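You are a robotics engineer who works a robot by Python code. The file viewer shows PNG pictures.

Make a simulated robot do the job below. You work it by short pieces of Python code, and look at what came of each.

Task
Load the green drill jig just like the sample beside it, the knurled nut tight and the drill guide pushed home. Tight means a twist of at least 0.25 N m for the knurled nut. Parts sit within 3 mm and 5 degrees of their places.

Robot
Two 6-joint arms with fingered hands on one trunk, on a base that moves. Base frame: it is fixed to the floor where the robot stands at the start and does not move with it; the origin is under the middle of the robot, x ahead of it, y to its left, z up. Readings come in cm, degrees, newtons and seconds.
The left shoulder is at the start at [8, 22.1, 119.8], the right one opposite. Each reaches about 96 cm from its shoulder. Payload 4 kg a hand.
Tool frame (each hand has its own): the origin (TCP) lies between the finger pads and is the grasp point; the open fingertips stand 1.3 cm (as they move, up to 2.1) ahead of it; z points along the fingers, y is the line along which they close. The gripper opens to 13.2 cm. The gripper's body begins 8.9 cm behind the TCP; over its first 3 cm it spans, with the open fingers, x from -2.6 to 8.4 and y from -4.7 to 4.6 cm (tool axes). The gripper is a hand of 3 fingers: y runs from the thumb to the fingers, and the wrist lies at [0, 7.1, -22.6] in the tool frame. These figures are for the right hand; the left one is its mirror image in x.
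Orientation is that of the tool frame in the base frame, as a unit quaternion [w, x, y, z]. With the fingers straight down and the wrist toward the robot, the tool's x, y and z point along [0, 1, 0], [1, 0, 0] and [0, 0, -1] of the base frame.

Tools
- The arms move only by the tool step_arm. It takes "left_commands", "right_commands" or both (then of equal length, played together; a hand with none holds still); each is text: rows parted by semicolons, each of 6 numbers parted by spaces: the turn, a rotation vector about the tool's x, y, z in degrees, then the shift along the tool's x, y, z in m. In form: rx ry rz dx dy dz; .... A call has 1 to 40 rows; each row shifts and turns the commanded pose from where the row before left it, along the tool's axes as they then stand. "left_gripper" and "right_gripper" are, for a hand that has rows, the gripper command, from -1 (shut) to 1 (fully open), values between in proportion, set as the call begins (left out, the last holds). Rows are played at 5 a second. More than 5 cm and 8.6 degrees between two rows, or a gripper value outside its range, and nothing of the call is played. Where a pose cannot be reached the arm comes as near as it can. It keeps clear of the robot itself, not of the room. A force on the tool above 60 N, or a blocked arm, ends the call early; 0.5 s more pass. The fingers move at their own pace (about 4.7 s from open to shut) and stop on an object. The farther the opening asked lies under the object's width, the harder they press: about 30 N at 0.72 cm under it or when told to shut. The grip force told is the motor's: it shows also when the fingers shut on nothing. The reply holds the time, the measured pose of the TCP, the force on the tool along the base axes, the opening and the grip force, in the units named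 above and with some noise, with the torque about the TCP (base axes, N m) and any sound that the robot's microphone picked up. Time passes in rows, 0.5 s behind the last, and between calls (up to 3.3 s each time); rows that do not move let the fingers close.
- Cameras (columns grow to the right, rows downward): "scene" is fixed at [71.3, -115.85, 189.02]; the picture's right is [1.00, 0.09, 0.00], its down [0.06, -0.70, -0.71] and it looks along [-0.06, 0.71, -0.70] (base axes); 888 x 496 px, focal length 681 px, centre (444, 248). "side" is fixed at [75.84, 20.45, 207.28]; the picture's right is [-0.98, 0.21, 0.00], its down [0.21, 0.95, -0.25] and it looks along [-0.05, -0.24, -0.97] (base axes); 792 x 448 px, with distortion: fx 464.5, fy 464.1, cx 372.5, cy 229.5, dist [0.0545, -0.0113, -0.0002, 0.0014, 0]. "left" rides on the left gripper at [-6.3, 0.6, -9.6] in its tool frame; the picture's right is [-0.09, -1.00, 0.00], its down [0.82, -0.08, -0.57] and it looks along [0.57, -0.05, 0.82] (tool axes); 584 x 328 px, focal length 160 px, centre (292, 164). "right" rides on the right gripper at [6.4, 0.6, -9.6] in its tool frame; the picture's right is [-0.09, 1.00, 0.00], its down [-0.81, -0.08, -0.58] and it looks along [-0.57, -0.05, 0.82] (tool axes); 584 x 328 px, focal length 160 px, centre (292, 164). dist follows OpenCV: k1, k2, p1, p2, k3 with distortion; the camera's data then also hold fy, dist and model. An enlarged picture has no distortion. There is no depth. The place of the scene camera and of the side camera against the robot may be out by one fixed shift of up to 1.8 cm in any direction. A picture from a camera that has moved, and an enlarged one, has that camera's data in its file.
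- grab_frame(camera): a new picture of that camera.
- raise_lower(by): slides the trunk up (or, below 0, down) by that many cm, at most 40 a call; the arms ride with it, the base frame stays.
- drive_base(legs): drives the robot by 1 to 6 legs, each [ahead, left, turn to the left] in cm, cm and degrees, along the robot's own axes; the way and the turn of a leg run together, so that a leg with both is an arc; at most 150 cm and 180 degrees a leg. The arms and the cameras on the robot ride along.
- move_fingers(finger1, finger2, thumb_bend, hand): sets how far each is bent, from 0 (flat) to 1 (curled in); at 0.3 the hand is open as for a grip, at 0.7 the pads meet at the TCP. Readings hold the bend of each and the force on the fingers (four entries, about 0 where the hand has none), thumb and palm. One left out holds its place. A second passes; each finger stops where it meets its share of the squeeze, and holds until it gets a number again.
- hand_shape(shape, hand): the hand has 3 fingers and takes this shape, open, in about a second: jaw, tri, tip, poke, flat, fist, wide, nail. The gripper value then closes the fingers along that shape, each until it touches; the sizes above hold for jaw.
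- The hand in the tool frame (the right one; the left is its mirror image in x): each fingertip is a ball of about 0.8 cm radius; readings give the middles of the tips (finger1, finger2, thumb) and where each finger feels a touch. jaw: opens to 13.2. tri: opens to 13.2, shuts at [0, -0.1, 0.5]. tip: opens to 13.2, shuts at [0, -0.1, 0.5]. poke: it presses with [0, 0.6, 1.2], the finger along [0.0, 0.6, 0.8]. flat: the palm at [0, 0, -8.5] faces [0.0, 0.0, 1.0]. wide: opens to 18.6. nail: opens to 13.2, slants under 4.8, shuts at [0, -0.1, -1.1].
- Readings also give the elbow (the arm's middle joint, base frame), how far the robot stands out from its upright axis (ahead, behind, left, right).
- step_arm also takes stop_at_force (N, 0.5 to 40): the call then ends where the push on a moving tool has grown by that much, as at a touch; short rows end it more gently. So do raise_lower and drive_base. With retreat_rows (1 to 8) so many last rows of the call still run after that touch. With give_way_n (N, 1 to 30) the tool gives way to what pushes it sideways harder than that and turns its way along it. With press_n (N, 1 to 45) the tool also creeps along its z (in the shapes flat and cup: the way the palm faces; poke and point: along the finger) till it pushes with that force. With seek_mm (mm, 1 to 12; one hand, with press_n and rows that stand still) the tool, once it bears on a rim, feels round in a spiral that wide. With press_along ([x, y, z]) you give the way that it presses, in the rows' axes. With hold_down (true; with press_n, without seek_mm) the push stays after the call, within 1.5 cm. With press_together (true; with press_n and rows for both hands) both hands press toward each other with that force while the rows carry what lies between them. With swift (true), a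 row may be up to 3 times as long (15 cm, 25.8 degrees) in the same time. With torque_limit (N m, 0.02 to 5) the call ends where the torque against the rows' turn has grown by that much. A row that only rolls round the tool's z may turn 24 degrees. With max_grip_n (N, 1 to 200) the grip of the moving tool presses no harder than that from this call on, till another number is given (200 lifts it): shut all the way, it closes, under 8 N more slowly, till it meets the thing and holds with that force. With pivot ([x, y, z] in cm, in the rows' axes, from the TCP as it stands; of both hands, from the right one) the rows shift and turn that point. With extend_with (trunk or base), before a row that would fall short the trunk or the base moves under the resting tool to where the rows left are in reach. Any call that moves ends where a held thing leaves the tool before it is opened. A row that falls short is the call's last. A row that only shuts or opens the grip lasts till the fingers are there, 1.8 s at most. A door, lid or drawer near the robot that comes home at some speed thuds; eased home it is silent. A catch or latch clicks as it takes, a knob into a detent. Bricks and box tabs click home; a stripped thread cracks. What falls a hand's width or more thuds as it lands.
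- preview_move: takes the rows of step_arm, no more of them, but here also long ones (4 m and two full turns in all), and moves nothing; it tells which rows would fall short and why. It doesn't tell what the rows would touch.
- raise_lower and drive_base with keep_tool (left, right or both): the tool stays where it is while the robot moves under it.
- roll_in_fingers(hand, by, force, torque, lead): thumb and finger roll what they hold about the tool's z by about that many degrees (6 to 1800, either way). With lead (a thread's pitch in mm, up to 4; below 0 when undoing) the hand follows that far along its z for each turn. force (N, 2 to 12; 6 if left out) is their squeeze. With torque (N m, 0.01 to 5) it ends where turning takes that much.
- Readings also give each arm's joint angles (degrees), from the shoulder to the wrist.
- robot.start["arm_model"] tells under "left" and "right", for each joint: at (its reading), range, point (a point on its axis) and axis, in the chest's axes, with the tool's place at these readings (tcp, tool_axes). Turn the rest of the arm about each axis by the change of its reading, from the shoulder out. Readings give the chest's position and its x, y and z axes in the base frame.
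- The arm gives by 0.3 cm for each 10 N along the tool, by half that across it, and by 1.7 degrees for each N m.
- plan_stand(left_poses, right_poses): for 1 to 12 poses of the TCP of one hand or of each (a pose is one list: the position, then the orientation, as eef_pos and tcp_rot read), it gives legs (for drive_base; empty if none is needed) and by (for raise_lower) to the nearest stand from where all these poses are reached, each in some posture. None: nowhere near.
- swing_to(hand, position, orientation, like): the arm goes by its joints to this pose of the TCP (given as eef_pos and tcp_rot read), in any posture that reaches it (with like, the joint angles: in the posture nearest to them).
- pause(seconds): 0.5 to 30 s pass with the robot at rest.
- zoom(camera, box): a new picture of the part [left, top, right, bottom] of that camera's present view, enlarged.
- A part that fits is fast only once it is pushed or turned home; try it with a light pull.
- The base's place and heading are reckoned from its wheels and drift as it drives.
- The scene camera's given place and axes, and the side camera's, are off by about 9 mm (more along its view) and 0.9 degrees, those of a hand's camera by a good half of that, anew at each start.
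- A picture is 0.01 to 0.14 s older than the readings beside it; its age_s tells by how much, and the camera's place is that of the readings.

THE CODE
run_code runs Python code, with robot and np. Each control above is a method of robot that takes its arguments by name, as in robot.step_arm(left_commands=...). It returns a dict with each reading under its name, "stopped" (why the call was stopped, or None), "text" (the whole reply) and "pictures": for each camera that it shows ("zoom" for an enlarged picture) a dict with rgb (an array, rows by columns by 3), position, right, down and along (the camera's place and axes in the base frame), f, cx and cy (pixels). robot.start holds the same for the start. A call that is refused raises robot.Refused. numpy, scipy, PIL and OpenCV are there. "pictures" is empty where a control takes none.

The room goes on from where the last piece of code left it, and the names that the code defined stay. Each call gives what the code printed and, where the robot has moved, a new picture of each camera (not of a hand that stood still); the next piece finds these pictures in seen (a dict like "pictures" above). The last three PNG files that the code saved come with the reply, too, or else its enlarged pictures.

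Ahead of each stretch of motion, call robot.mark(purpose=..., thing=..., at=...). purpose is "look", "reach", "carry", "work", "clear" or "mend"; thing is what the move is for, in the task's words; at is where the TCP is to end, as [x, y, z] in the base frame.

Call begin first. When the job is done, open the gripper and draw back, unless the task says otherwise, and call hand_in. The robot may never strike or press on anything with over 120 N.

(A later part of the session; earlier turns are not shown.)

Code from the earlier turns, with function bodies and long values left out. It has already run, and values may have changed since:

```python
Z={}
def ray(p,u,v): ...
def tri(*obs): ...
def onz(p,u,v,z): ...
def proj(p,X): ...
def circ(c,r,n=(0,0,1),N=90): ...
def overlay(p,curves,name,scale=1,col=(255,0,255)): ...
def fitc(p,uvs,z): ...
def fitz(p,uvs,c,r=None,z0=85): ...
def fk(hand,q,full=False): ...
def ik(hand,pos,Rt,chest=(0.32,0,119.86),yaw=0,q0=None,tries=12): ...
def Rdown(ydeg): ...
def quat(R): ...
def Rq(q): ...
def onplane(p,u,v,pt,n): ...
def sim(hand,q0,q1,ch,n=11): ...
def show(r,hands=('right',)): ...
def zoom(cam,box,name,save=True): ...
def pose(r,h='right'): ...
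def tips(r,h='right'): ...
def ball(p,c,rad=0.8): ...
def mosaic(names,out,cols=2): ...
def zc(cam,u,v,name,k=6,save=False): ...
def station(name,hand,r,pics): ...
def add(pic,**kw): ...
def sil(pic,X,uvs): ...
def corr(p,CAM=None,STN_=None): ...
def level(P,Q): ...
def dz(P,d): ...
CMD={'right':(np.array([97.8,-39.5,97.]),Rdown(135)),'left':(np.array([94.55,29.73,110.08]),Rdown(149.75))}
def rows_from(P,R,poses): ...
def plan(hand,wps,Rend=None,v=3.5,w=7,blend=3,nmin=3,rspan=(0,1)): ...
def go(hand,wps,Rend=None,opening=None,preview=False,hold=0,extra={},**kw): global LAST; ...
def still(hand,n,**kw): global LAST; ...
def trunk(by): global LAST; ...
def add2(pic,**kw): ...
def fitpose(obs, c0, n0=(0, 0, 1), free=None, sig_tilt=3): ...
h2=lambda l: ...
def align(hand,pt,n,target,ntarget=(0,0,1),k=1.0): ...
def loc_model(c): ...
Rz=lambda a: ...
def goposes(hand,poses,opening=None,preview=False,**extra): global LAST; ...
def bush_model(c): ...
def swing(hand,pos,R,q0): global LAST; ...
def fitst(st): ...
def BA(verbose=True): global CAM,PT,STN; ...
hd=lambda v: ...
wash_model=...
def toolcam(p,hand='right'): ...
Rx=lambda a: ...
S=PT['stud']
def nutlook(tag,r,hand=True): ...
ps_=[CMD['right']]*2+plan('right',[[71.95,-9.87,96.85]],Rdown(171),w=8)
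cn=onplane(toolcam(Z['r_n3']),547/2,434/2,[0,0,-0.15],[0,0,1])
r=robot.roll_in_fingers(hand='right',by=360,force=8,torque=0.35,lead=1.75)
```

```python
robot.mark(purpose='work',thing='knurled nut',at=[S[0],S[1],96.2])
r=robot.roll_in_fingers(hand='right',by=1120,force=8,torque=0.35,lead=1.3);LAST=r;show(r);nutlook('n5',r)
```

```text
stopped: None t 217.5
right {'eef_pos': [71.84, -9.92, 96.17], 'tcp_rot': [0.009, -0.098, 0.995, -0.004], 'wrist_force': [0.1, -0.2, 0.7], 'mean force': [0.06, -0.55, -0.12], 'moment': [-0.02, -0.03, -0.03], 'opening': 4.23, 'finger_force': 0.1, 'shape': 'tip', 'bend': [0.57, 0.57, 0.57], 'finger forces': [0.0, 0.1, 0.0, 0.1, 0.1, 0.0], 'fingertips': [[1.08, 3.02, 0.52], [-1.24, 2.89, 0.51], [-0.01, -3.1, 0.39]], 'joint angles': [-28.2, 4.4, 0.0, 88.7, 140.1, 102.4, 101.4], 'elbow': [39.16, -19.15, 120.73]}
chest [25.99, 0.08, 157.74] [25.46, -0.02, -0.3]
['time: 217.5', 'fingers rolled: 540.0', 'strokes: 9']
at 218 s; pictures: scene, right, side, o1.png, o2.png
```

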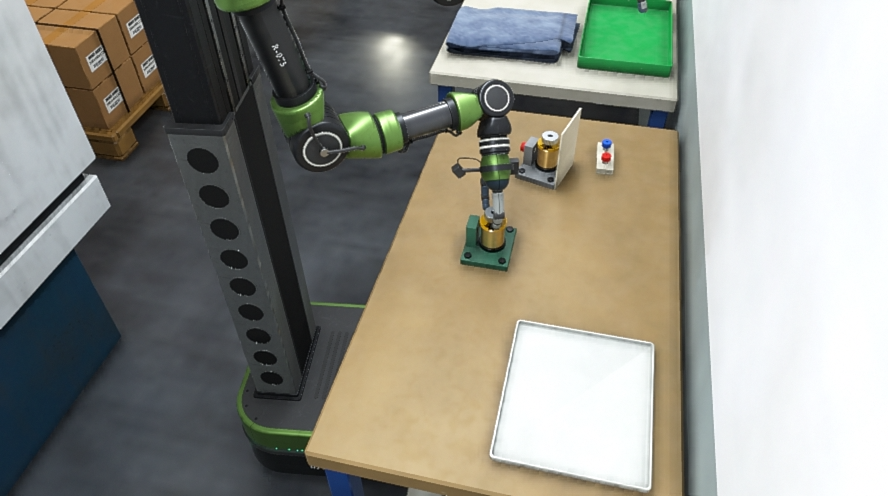

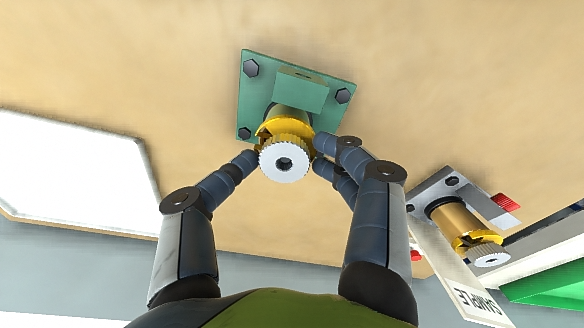

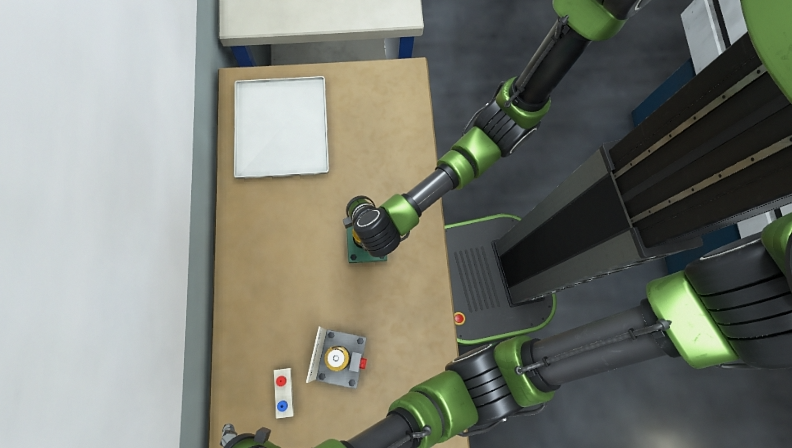

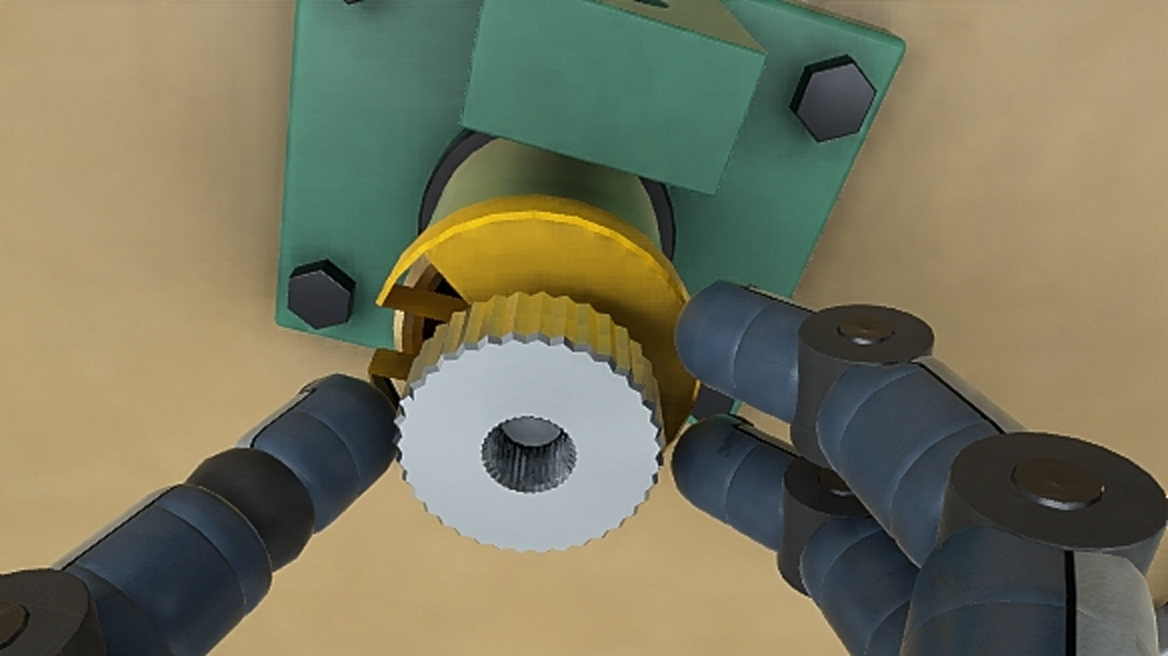

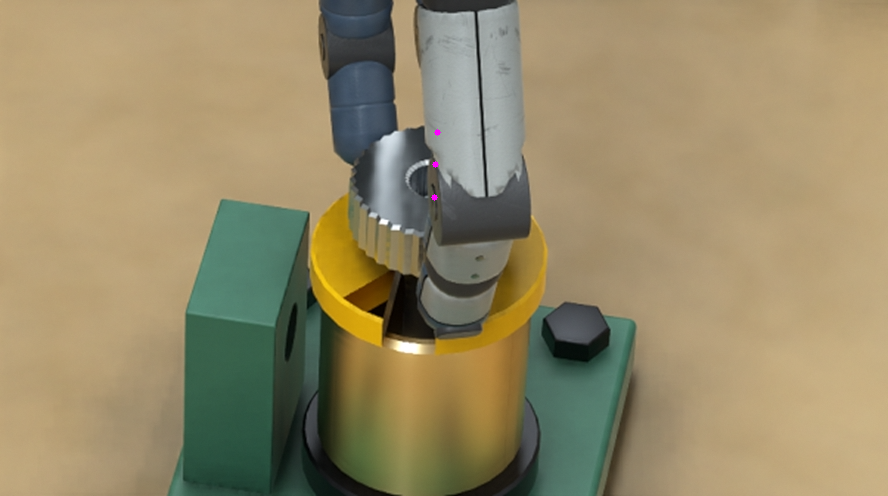

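```python
CMD['right']=pose(r,'right')
r=go('right',[[71.8,-10.0,96.35]],Rdown(161),w=8.3,opening=4.6)
r=robot.roll_in_fingers(hand='right',by=540,force=8,torque=0.35,lead=1.5);LAST=r;show(r);nutlook('n6',r)
```

```text
stopped: None t 220.0
right {'eef_pos': [71.72, -10.03, 96.28], 'tcp_rot': [0.001, -0.58, 0.814, 0.0], 'wrist_force': [0.7, 0.2, 0.9], 'moment': [-0.01, 0.03, 0.03], 'opening': 4.52, 'finger_force': 0.0, 'shape': 'tip', 'bend': [0.56, 0.56, 0.56], 'finger forces': [0.1, 0.0, 0.0, 0.0, 0.0, 0.0], 'fingertips': [[1.08, 3.02, 0.52], [-1.18, 3.16, 0.45], [-0.04, -3.22, 0.44]], 'joint angles': [-24.8, -5.6, 0.0, 100.1, 150.9, 66.0, 48.7], 'elbow': [33.73, -22.36, 120.08]}
chest [25.96, 0.05, 157.74] [25.46, -0.02, -0.3]
err [-0.08 -0.03 -0.07] [ 0.07 -0.09 -0.06]
stopped: None t 278.6
right {'eef_pos': [71.84, -9.92, 95.99], 'tcp_rot': [0.004, -0.106, 0.994, 0.008], 'wrist_force': [-0.4, 0.5, 0.9], 'mean force': [0.24, -0.15, -0.17], 'moment': [-0.01, 0.05, 0.01], 'opening': 4.36, 'finger_force': 0.0, 'shape': 'tip', 'bend': [0.57, 0.57, 0.57], 'finger forces': [0.1, 0.0, 0.0, 0.0, 0.0, 0.0], 'fingertips': [[1.25, 2.84, 0.51], [-1.26, 3.0, 0.52], [-0.03, -3.12, 0.42]], 'joint angles': [-27.3, 4.3, 0.0, 88.9, 141.4, 101.3, 100.0], 'elbow': [39.03, -18.86, 120.6]}
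chest [26.0, 0.07, 157.74] [25.46, -0.02, -0.3]
['time: 278.6', 'fingers rolled: 470.0', 'strokes: 10']
at 279 s; pictures: scene, side, o1.png, o2.png
```

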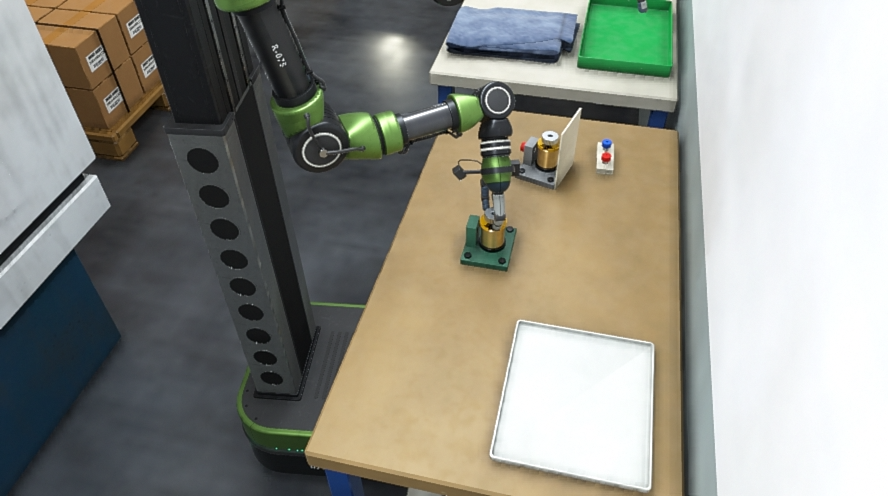

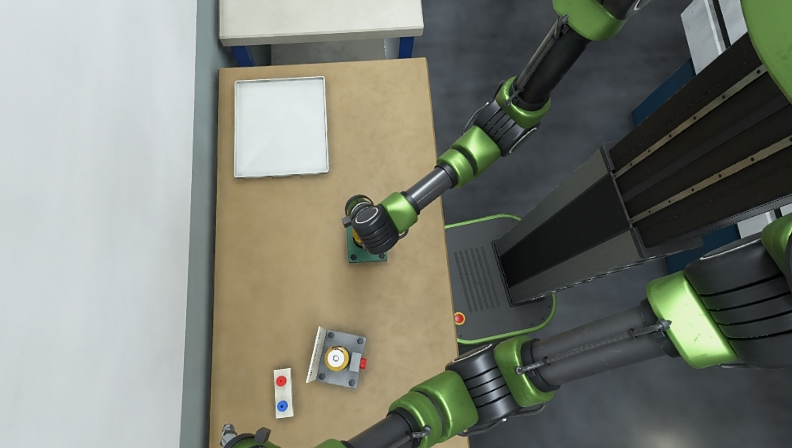

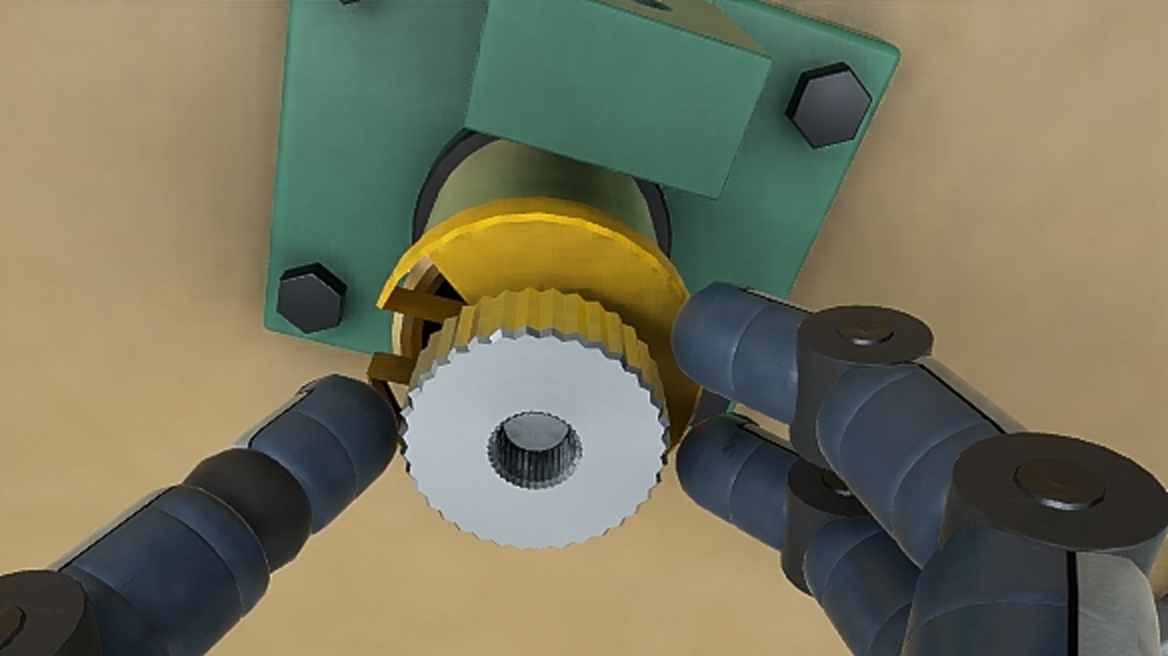

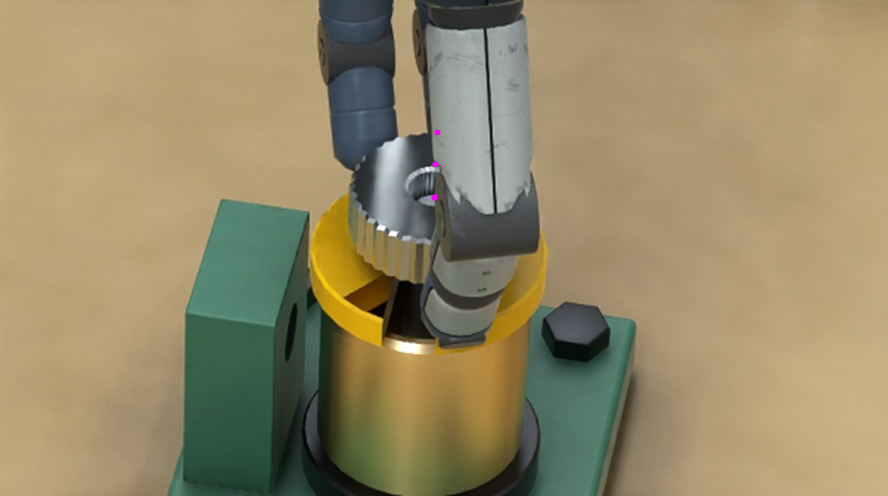

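```python
CMD['right']=pose(r,'right')
robot.mark(purpose='work',thing='knurled nut',at=[S[0],S[1],96.2])
r=go('right',[[71.8,-9.97,96.2]],Rdown(168),w=8.3,opening=4.6)
zc('scene',495,220,'sc_n7',9);overlay(corr(Z['sc_n7']),[np.array([S[0],S[1],z]) for z in (96,97,98)],'o3',1)
r=still('right',4,right_gripper=-1,max_grip_n=15)
r=robot.step_arm(right_commands='; '.join(['0 0 2.5 0 0 0.00001']*30),torque_limit=0.33);LAST=r;show(r);nutlook('n8',r)
```

```text
stopped: None t 281.4
right {'eef_pos': [71.71, -10.15, 96.11], 'tcp_rot': [-0.001, -0.628, 0.778, 0.0], 'wrist_force': [1.2, -0.2, -0.4], 'moment': [0.04, 0.03, 0.01], 'opening': 4.53, 'finger_force': 0.0, 'shape': 'tip', 'bend': [0.56, 0.56, 0.56], 'finger forces': [0.0, 0.0, 0.0, 0.1, 0.0, 0.0], 'fingertips': [[1.09, 2.97, 0.52], [-1.15, 3.08, 0.51], [0.08, -3.19, 0.36]], 'joint angles': [-23.9, -6.3, 0.0, 100.6, 154.7, 62.5, 41.2], 'elbow': [33.09, -22.22, 120.11]}
chest [25.94, 0.04, 157.74] [25.46, -0.02, -0.3]
err [-0.09 -0.18 -0.09] [-0.07  0.09 -0.18]
stopped: None t 283.4
right {'eef_pos': [71.83, -9.97, 96.21], 'tcp_rot': [-0.002, -0.627, 0.779, 0.0], 'wrist_force': [1.9, -1.5, 0.6], 'mean force': [0.54, -0.42, 0.15], 'moment': [0.04, 0.04, -0.04], 'opening': 3.35, 'finger_force': 14.8, 'shape': 'tip', 'bend': [0.61, 0.6, 0.6], 'finger forces': [6.4, 6.9, 0.1, 0.1, 14.3, 0.1], 'fingertips': [[1.21, 2.24, 0.5], [-1.29, 2.36, 0.45], [-0.01, -2.55, 0.35]], 'touch': [[1.0, 1.77, 0.55], [-0.96, 1.88, 0.49], [-0.23, -1.89, 0.3]], 'joint angles': [-23.8, -6.3, 0.0, 100.5, 154.7, 62.5, 41.2], 'elbow': [33.09, -22.06, 120.28]}
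chest [26.01, 0.13, 157.8] [25.46, -0.02, -0.3]
stopped: None t 289.7
right {'eef_pos': [71.78, -9.97, 96.07], 'tcp_rot': [-0.002, -0.027, 1.0, 0.0], 'wrist_force': [-3.0, -0.1, -0.1], 'moment': [0.07, 0.04, 0.04], 'opening': 3.31, 'finger_force': 15.3, 'shape': 'tip', 'bend': [0.61, 0.6, 0.6], 'finger forces': [7.3, 6.8, 0.0, 0.0, 14.3, 0.1], 'fingertips': [[1.21, 2.24, 0.5], [-1.29, 2.36, 0.45], [-0.01, -2.55, 0.35]], 'touch': [[1.0, 1.86, 0.48], [-1.02, 1.9, 0.44], [-0.07, -1.9, 0.27]], 'joint angles': [-27.1, 6.3, 0.0, 86.5, 142.1, 107.4, 106.7], 'elbow': [40.48, -18.58, 121.12]}
chest [25.99, 0.16, 157.8] [25.46, -0.02, -0.3]
['time: 289.7', "right joints allow a turn about the tool's z of: [10.0, -80.0]"]
at 290 s; pictures: scene, right, side, o3.png, o1.png, o2.png
```

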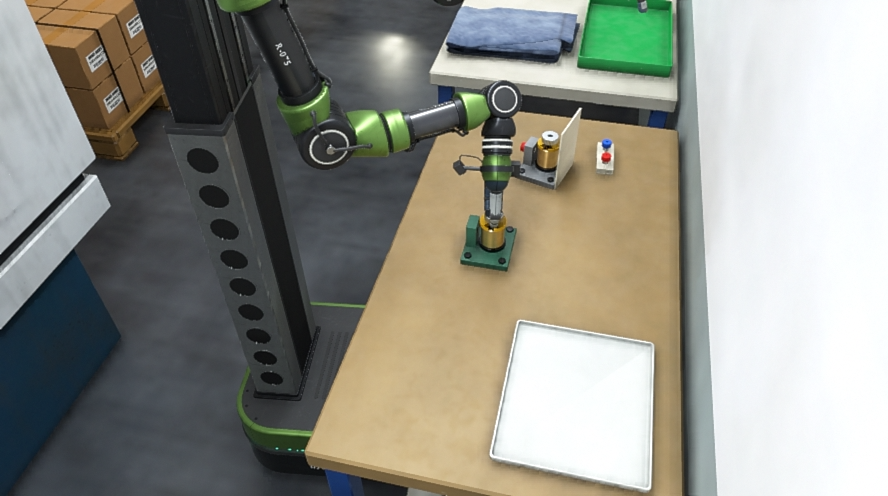

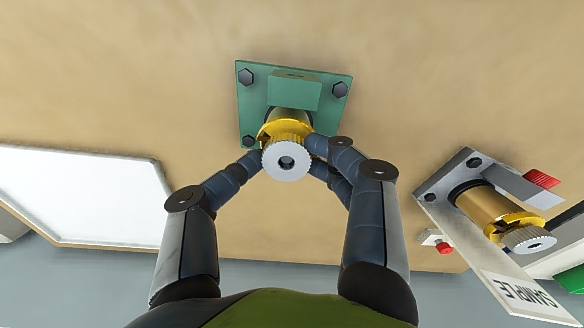

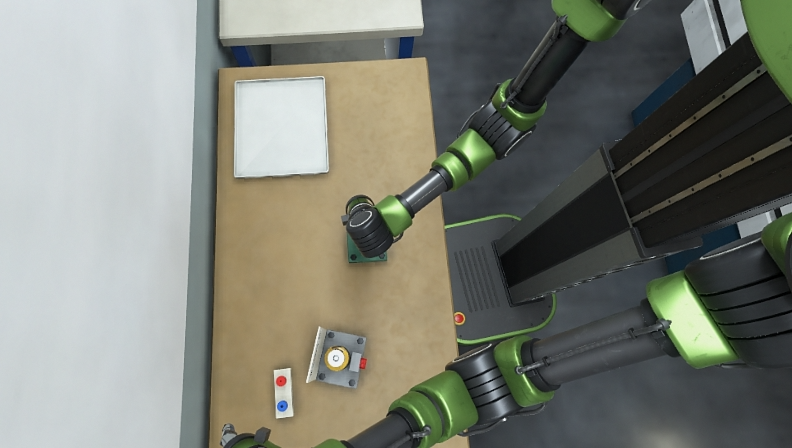

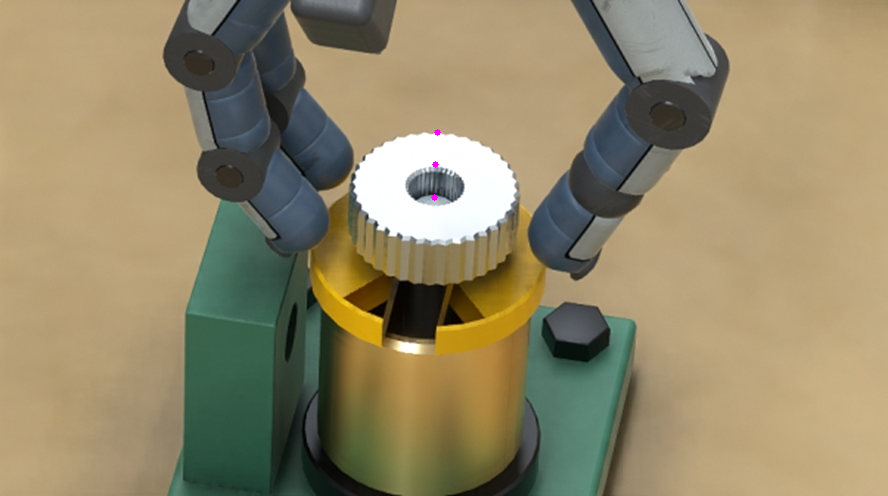

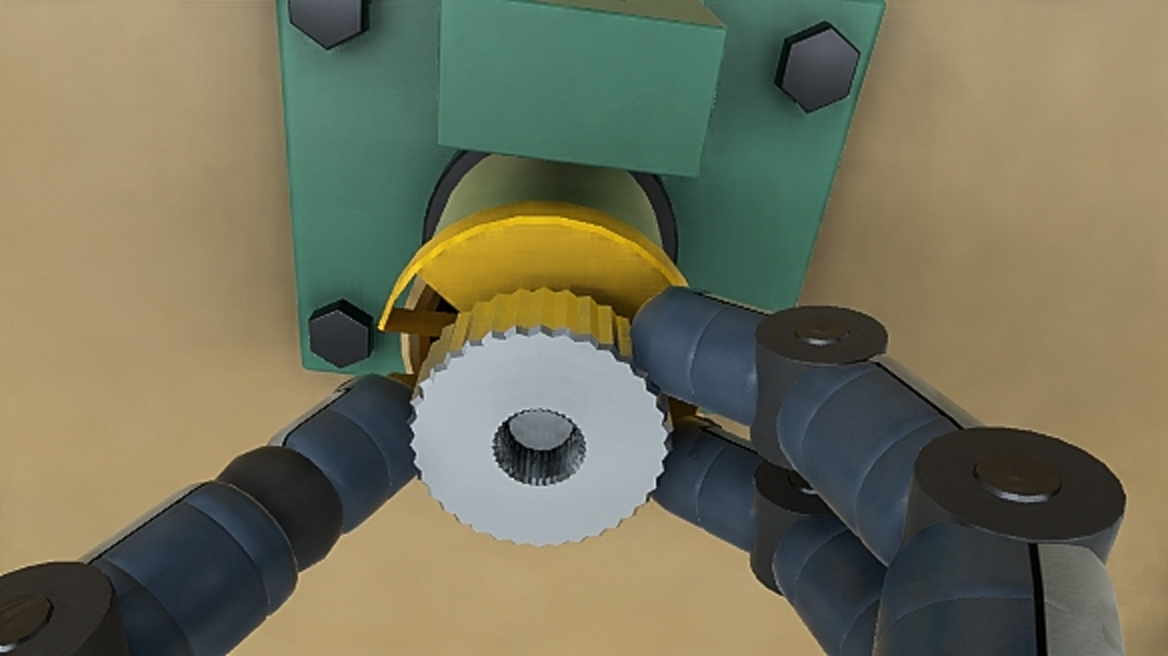

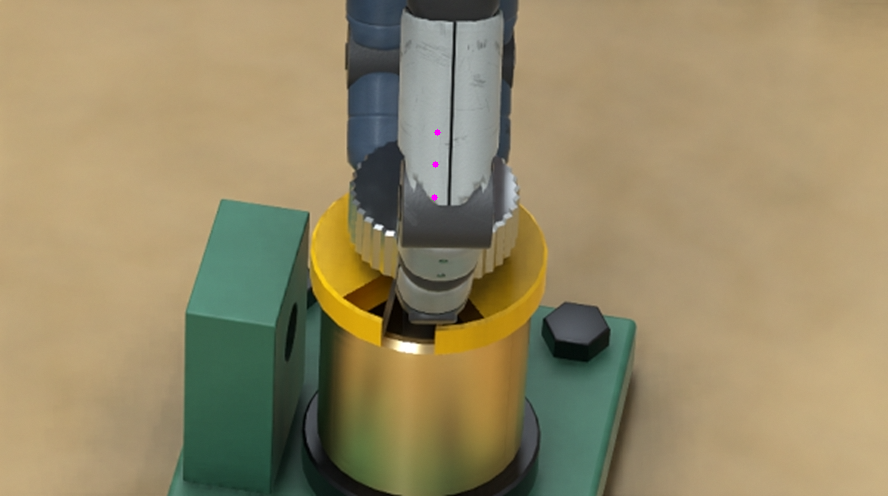

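```python
CMD['right']=(np.array([71.8,-9.97,96.17]),Rdown(93))
def ydeg(r,h='right'): return hd(pose(r,h)[1][:,1])
def stroke(back,fwd,step,limit,grip=15):
    global LAST
    w=np.array([.6,1,1.2,1.2,1.2,1,.6]);w=w/w.sum()*back
    r=robot.step_arm(right_commands='; '.join(['0 0 0 0 0 0']+['0 0 %.3f 0 0 0'%-a for a in w]),right_gripper=4.6/6.6-1)
    y0=ydeg(r)
    if r['stopped'] is not None: LAST=r;return r
    n=int(round(fwd/step))
    r=robot.step_arm(right_commands='; '.join(['0 0 0 0 0 0']+['0 0 %.3f 0 0 %.6f'%(fwd/n,.00175*fwd/n/360)]*n),right_gripper=-1,max_grip_n=grip,torque_limit=limit);LAST=r
    print(r['time'],round(y0,1),round(ydeg(r),1),r['right_eef_pos'],r['right_wrist_force'],r['right_moment'],r['right_finger_force'],r['stopped'],[l for l in r['text'].split('\n') if 'sound' in l or 'heard' in l])
    return r
back=79
for i in range(4):
    r=stroke(back,84,7,0.15);back=84
    if r['stopped'] is not None or abs(r['right_moment'][2])>.12: break
nutlook('n9',r)
```

```text
295.7 171.6 131.0 [71.83, -10.0, 96.22] [0.6, -1.2, -0.5] [0.0, 0.01, 0.0] 15.3 stopped in row 8 (right hand): the torque grew by the amount asked; the commanded pose is now the measured one []
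['time: 295.7', "right joints allow a turn about the tool's z of: [50.0, -50.0]", 'stopped in row 8 (right hand): the torque grew by the amount asked; the commanded pose is now the measured one']
at 296 s; pictures: scene, right, side, o1.png, o2.png
```

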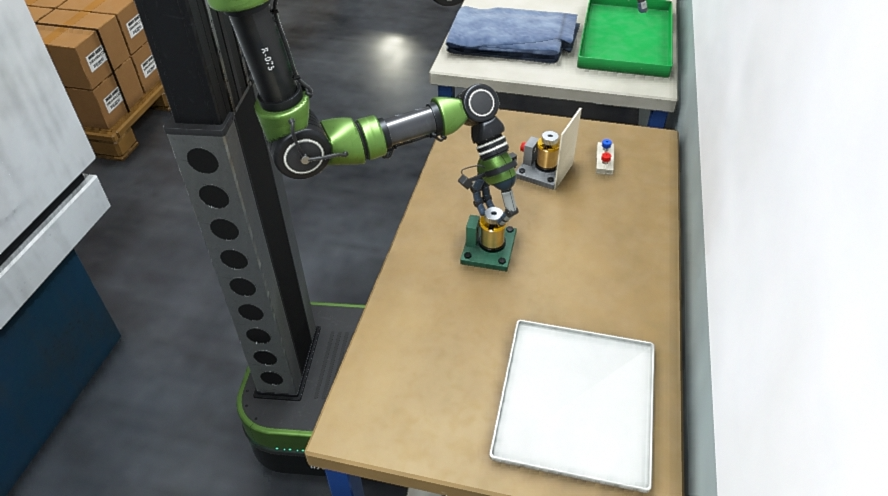

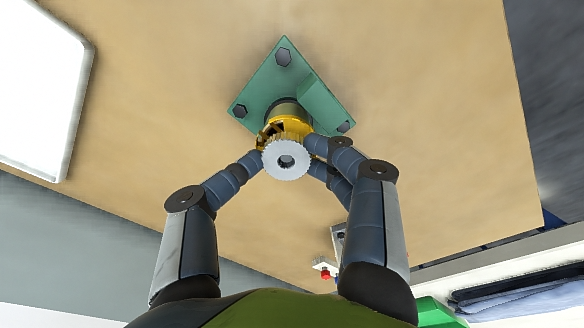

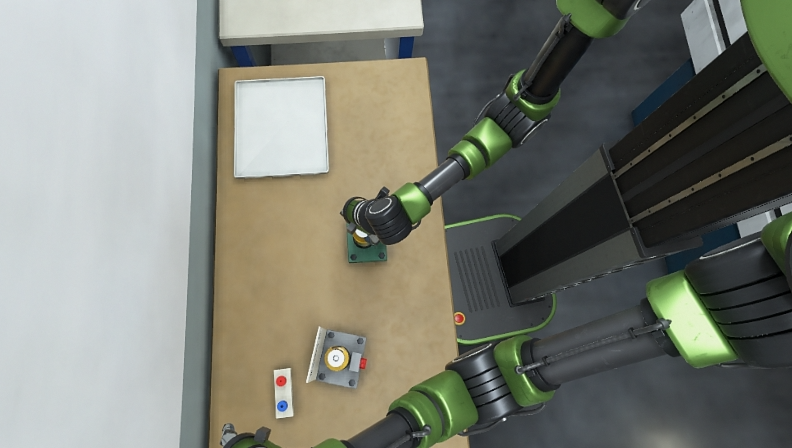

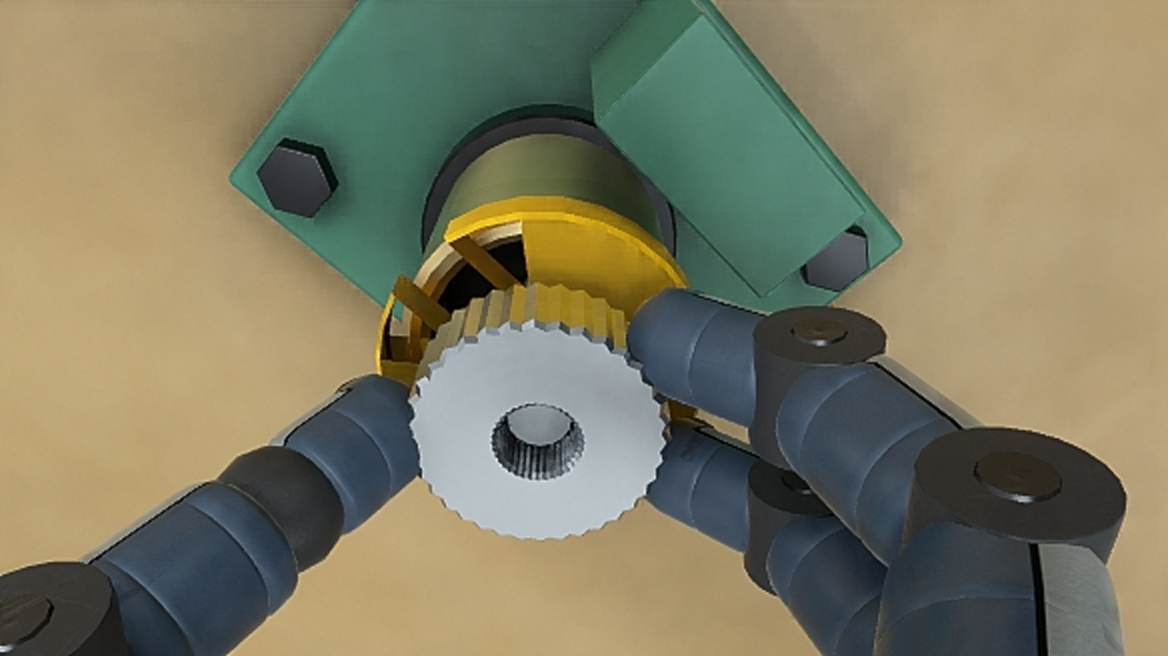

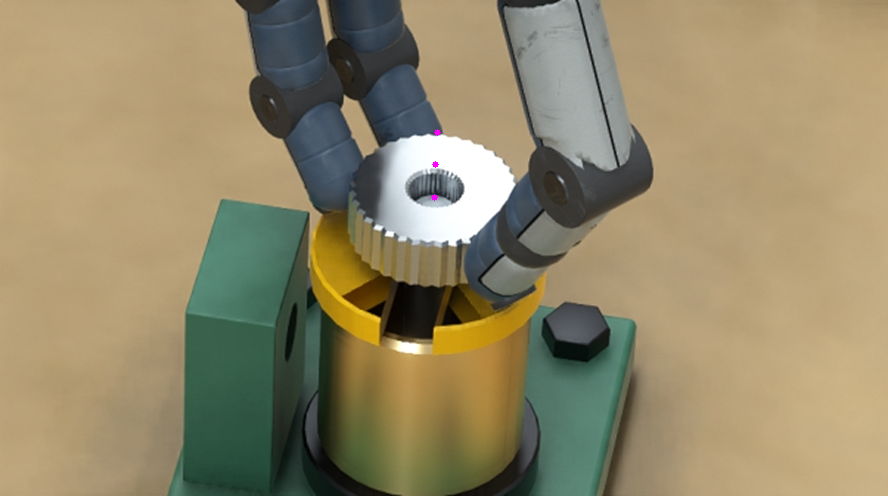

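```python
r=robot.step_arm(right_commands='; '.join(['0 0 1.25 0 0 0']*32),max_grip_n=20,torque_limit=0.35);LAST=r;show(r);print(ydeg(r));nutlook('n10',r)
```

```text
stopped: stopped in row 14 (right hand): the torque grew by the amount asked; the commanded pose is now the measured one t 301.2
right {'eef_pos': [71.8, -10.0, 96.21], 'tcp_rot': [-0.001, -0.219, 0.976, 0.001], 'wrist_force': [0.3, -1.5, -0.5], 'moment': [-0.03, 0.01, 0.33], 'opening': 3.27, 'finger_force': 20.3, 'shape': 'tip', 'bend': [0.62, 0.61, 0.6], 'finger forces': [12.2, 7.7, 0.0, 0.1, 19.4, 0.0], 'fingertips': [[1.17, 2.23, 0.5], [-1.19, 2.29, 0.5], [0.03, -2.48, 0.27]], 'touch': [[0.93, 1.79, 0.51], [-0.91, 1.76, 0.53], [-0.04, -1.96, 0.35]], 'joint angles': [-27.9, 2.2, 0.0, 91.6, 140.1, 94.3, 89.3], 'elbow': [38.24, -19.87, 120.41]}
chest [26.03, 0.07, 157.81] [25.46, -0.02, -0.3]
115.29360344714024
['time: 301.2', "right joints allow a turn about the tool's z of: [30.0, -60.0]", 'stopped in row 14 (right hand): the torque grew by the amount asked; the commanded pose is now the measured one']
at 301 s; pictures: scene, right, side, o1.png, o2.png
```

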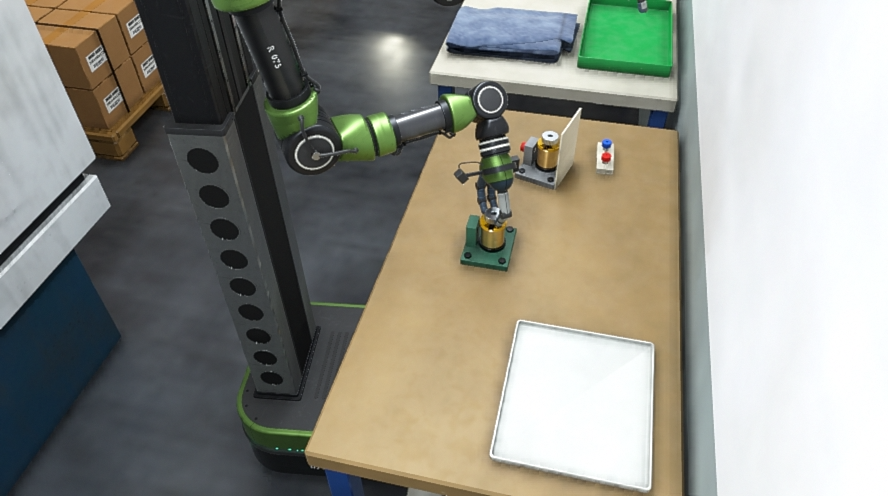

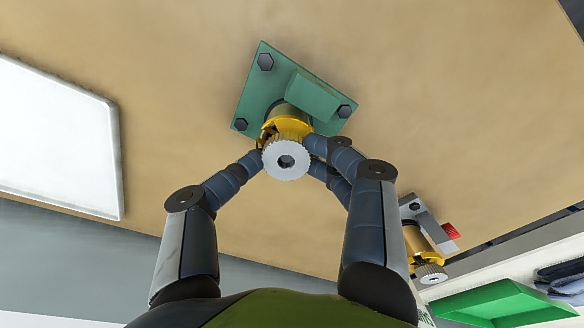

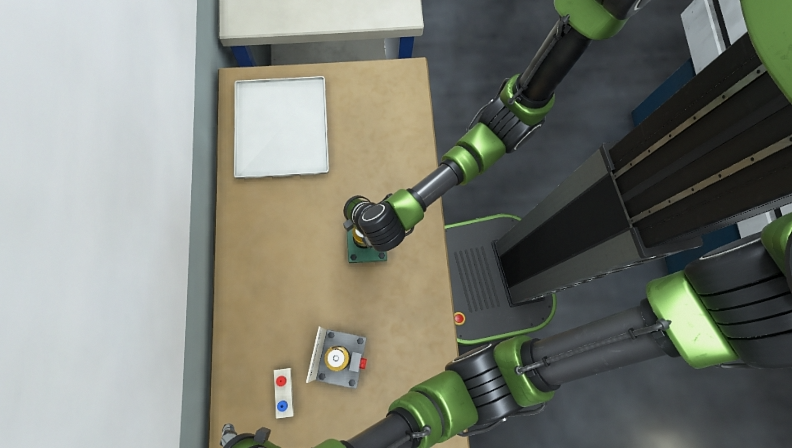

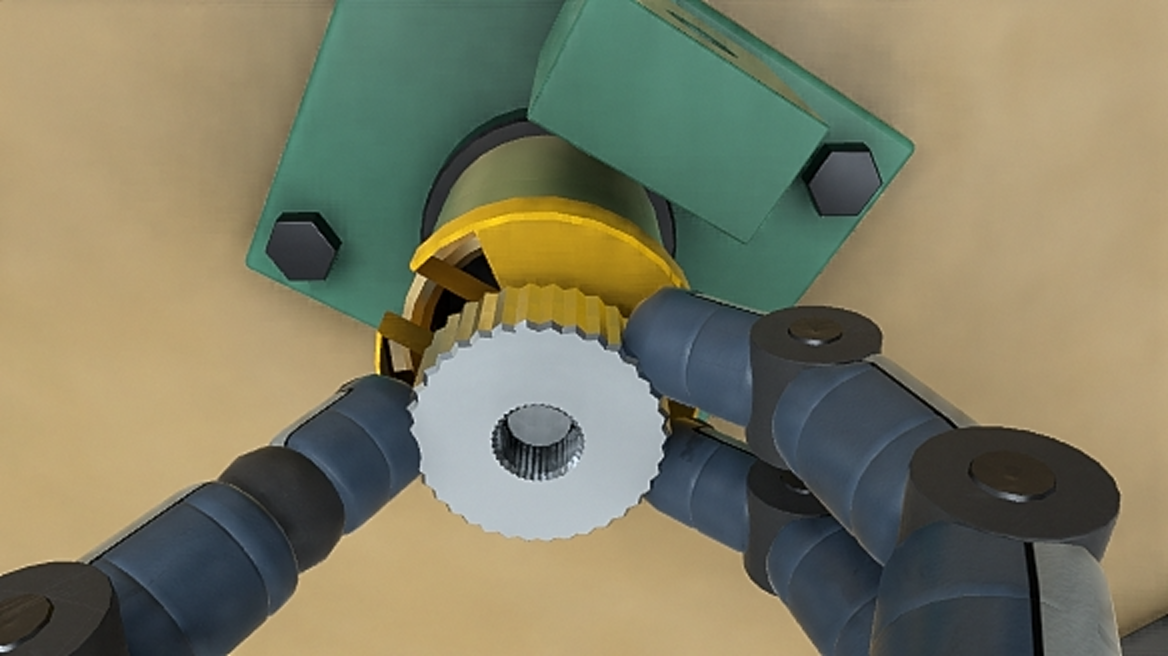

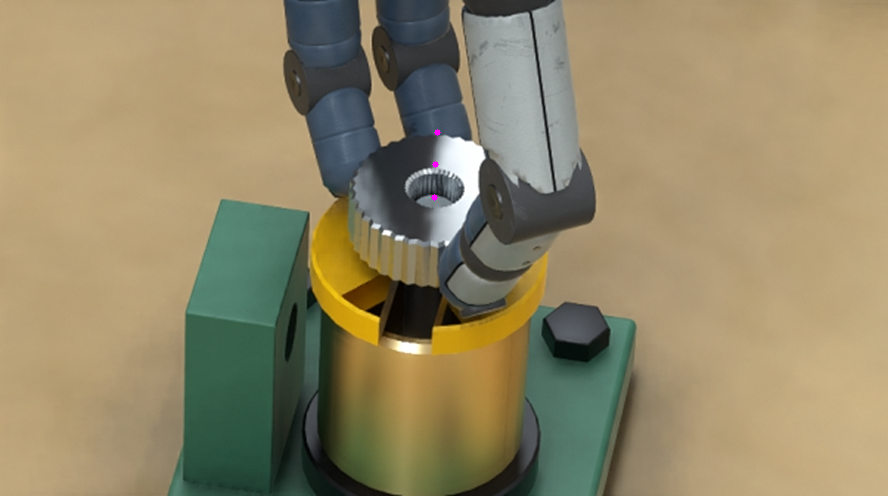

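```python
r=robot.step_arm(right_commands='; '.join(['0 0 1 0 0 0']*4+['0 0 0 0 0 0']*2));LAST=r;show(r);print(ydeg(r));nutlook('n11',r)
```

```text
stopped: None t 302.8
right {'eef_pos': [71.81, -10.01, 96.18], 'tcp_rot': [-0.002, -0.188, 0.982, 0.002], 'wrist_force': [-2.1, -0.6, 2.2], 'mean force': [-1.83, -0.52, 2.08], 'moment': [0.02, 0.05, 0.43], 'opening': 3.27, 'finger_force': 19.7, 'shape': 'tip', 'bend': [0.62, 0.61, 0.6], 'finger forces': [14.1, 7.8, 0.0, 0.1, 19.6, 0.1], 'fingertips': [[1.17, 2.23, 0.5], [-1.19, 2.29, 0.5], [0.03, -2.48, 0.27]], 'touch': [[0.87, 1.75, 0.43], [-0.88, 1.83, 0.53], [0.08, -1.84, 0.3]], 'joint angles': [-27.8, 2.9, 0.0, 90.7, 140.2, 96.5, 92.2], 'elbow': [38.59, -19.45, 120.56]}
chest [25.98, 0.05, 157.82] [25.46, -0.02, -0.3]
111.67539479519611
['time: 302.8', "right joints allow a turn about the tool's z of: [30.0, -70.0]"]
at 303 s; pictures: scene, right, side, o1.png, o2.png
```

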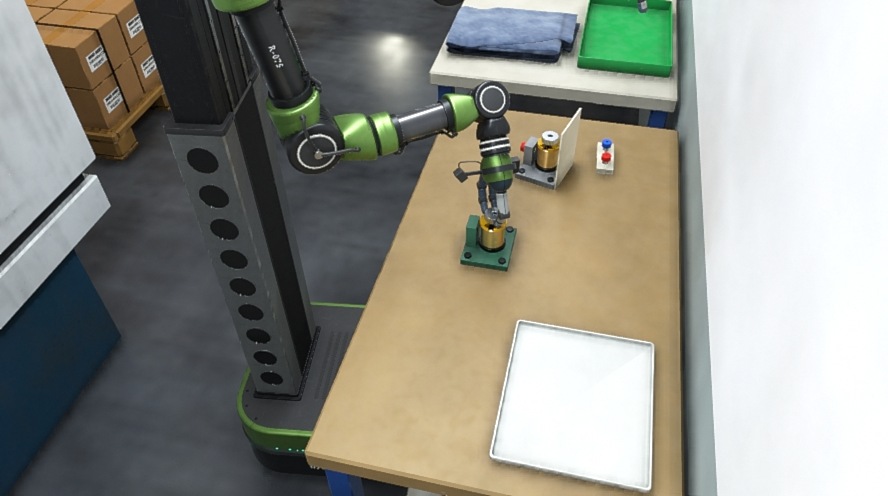

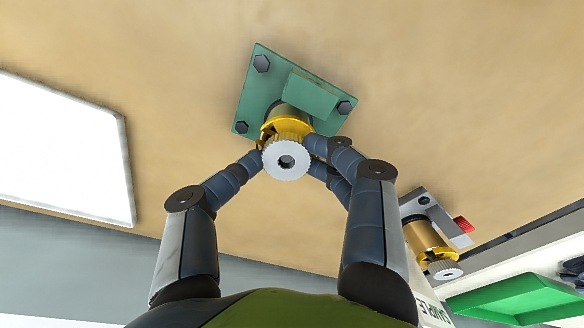

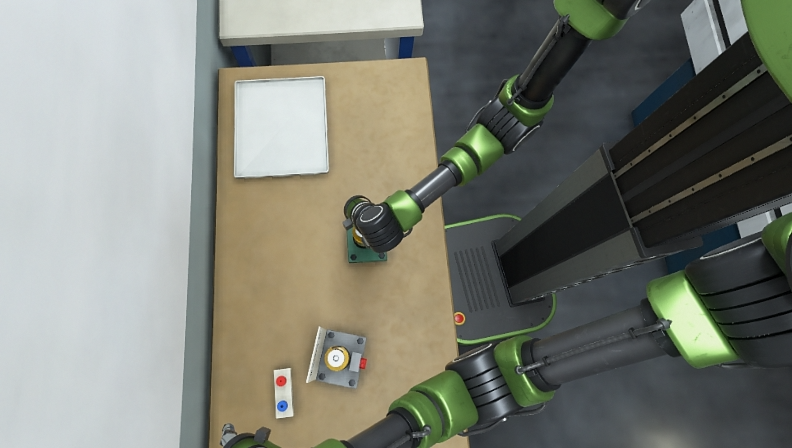

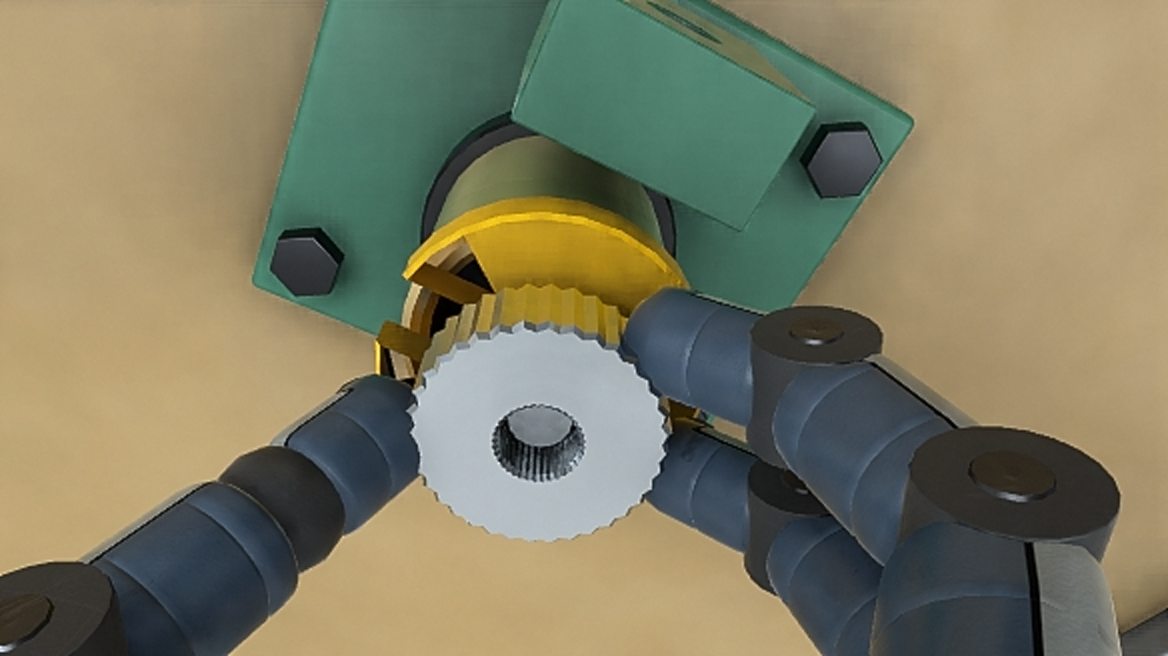

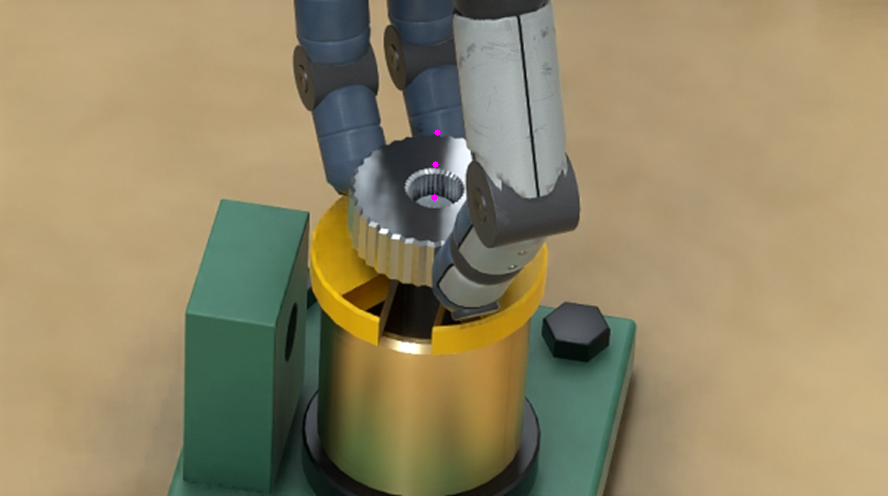

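```python
CMD['right']=(np.array([71.82,-10.0,96.15]),Rdown(111.2));P=CMD['right'][0]
park=[90,-26,120]
ps_=[CMD['right']]*2+plan('right',[dz(P,4.5),park],Rdown(150),blend=2,v=4,rspan=(.05,.8))
t=goposes('right',ps_,preview=True)
if 'every row' in t:
    robot.mark(purpose='clear',thing='knurled nut',at=park)
    r=goposes('right',ps_,opening=13.2)
zc('side',364,236,'sd_h21',10);overlay(corr(Z['sd_h21']),wash_model([S[0],S[1],94.22])[:1],'o3',1)
zc('side',305,372,'sd_rk',5,True)
G=PT['red']
def guide_model(c,n=(0,0,1)):
    n=np.array(n,float);return [circ(c-.06*n,1.22,n,50),circ(c-1.34*n,1.22,n,50),circ(c-2.36*n,.7,n,40)]
overlay(corr(Z['sc_rack']),guide_model(G),'o2',1)
```

```text
14 rows: every row is in reach
stopped: None t 307.4
right {'eef_pos': [90.0, -26.26, 120.07], 'tcp_rot': [-0.001, -0.498, 0.867, 0.003], 'wrist_force': [0.1, 0.8, 0.7], 'moment': [-0.01, -0.03, 0.0], 'opening': 13.13, 'finger_force': 0.1, 'shape': 'tip', 'bend': [0.3, 0.3, 0.3], 'finger forces': [0.0, 0.0, 0.0, 0.1, 0.0, 0.0], 'fingertips': [[1.2, 7.36, 0.56], [-1.25, 7.41, 0.49], [0.0, -7.52, 0.37]], 'joint angles': [0.5, 26.4, 0.0, 99.3, 161.8, 89.7, 23.6], 'elbow': [53.48, -22.52, 125.75]}
chest [26.05, -0.0, 157.76] [25.46, -0.02, -0.3]
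err [ 0.   -0.26  0.07] [ 0.24  0.27 -0.25]
at 307 s; pictures: scene, right, side, o3.png, sd_rk.png, o2.png
```

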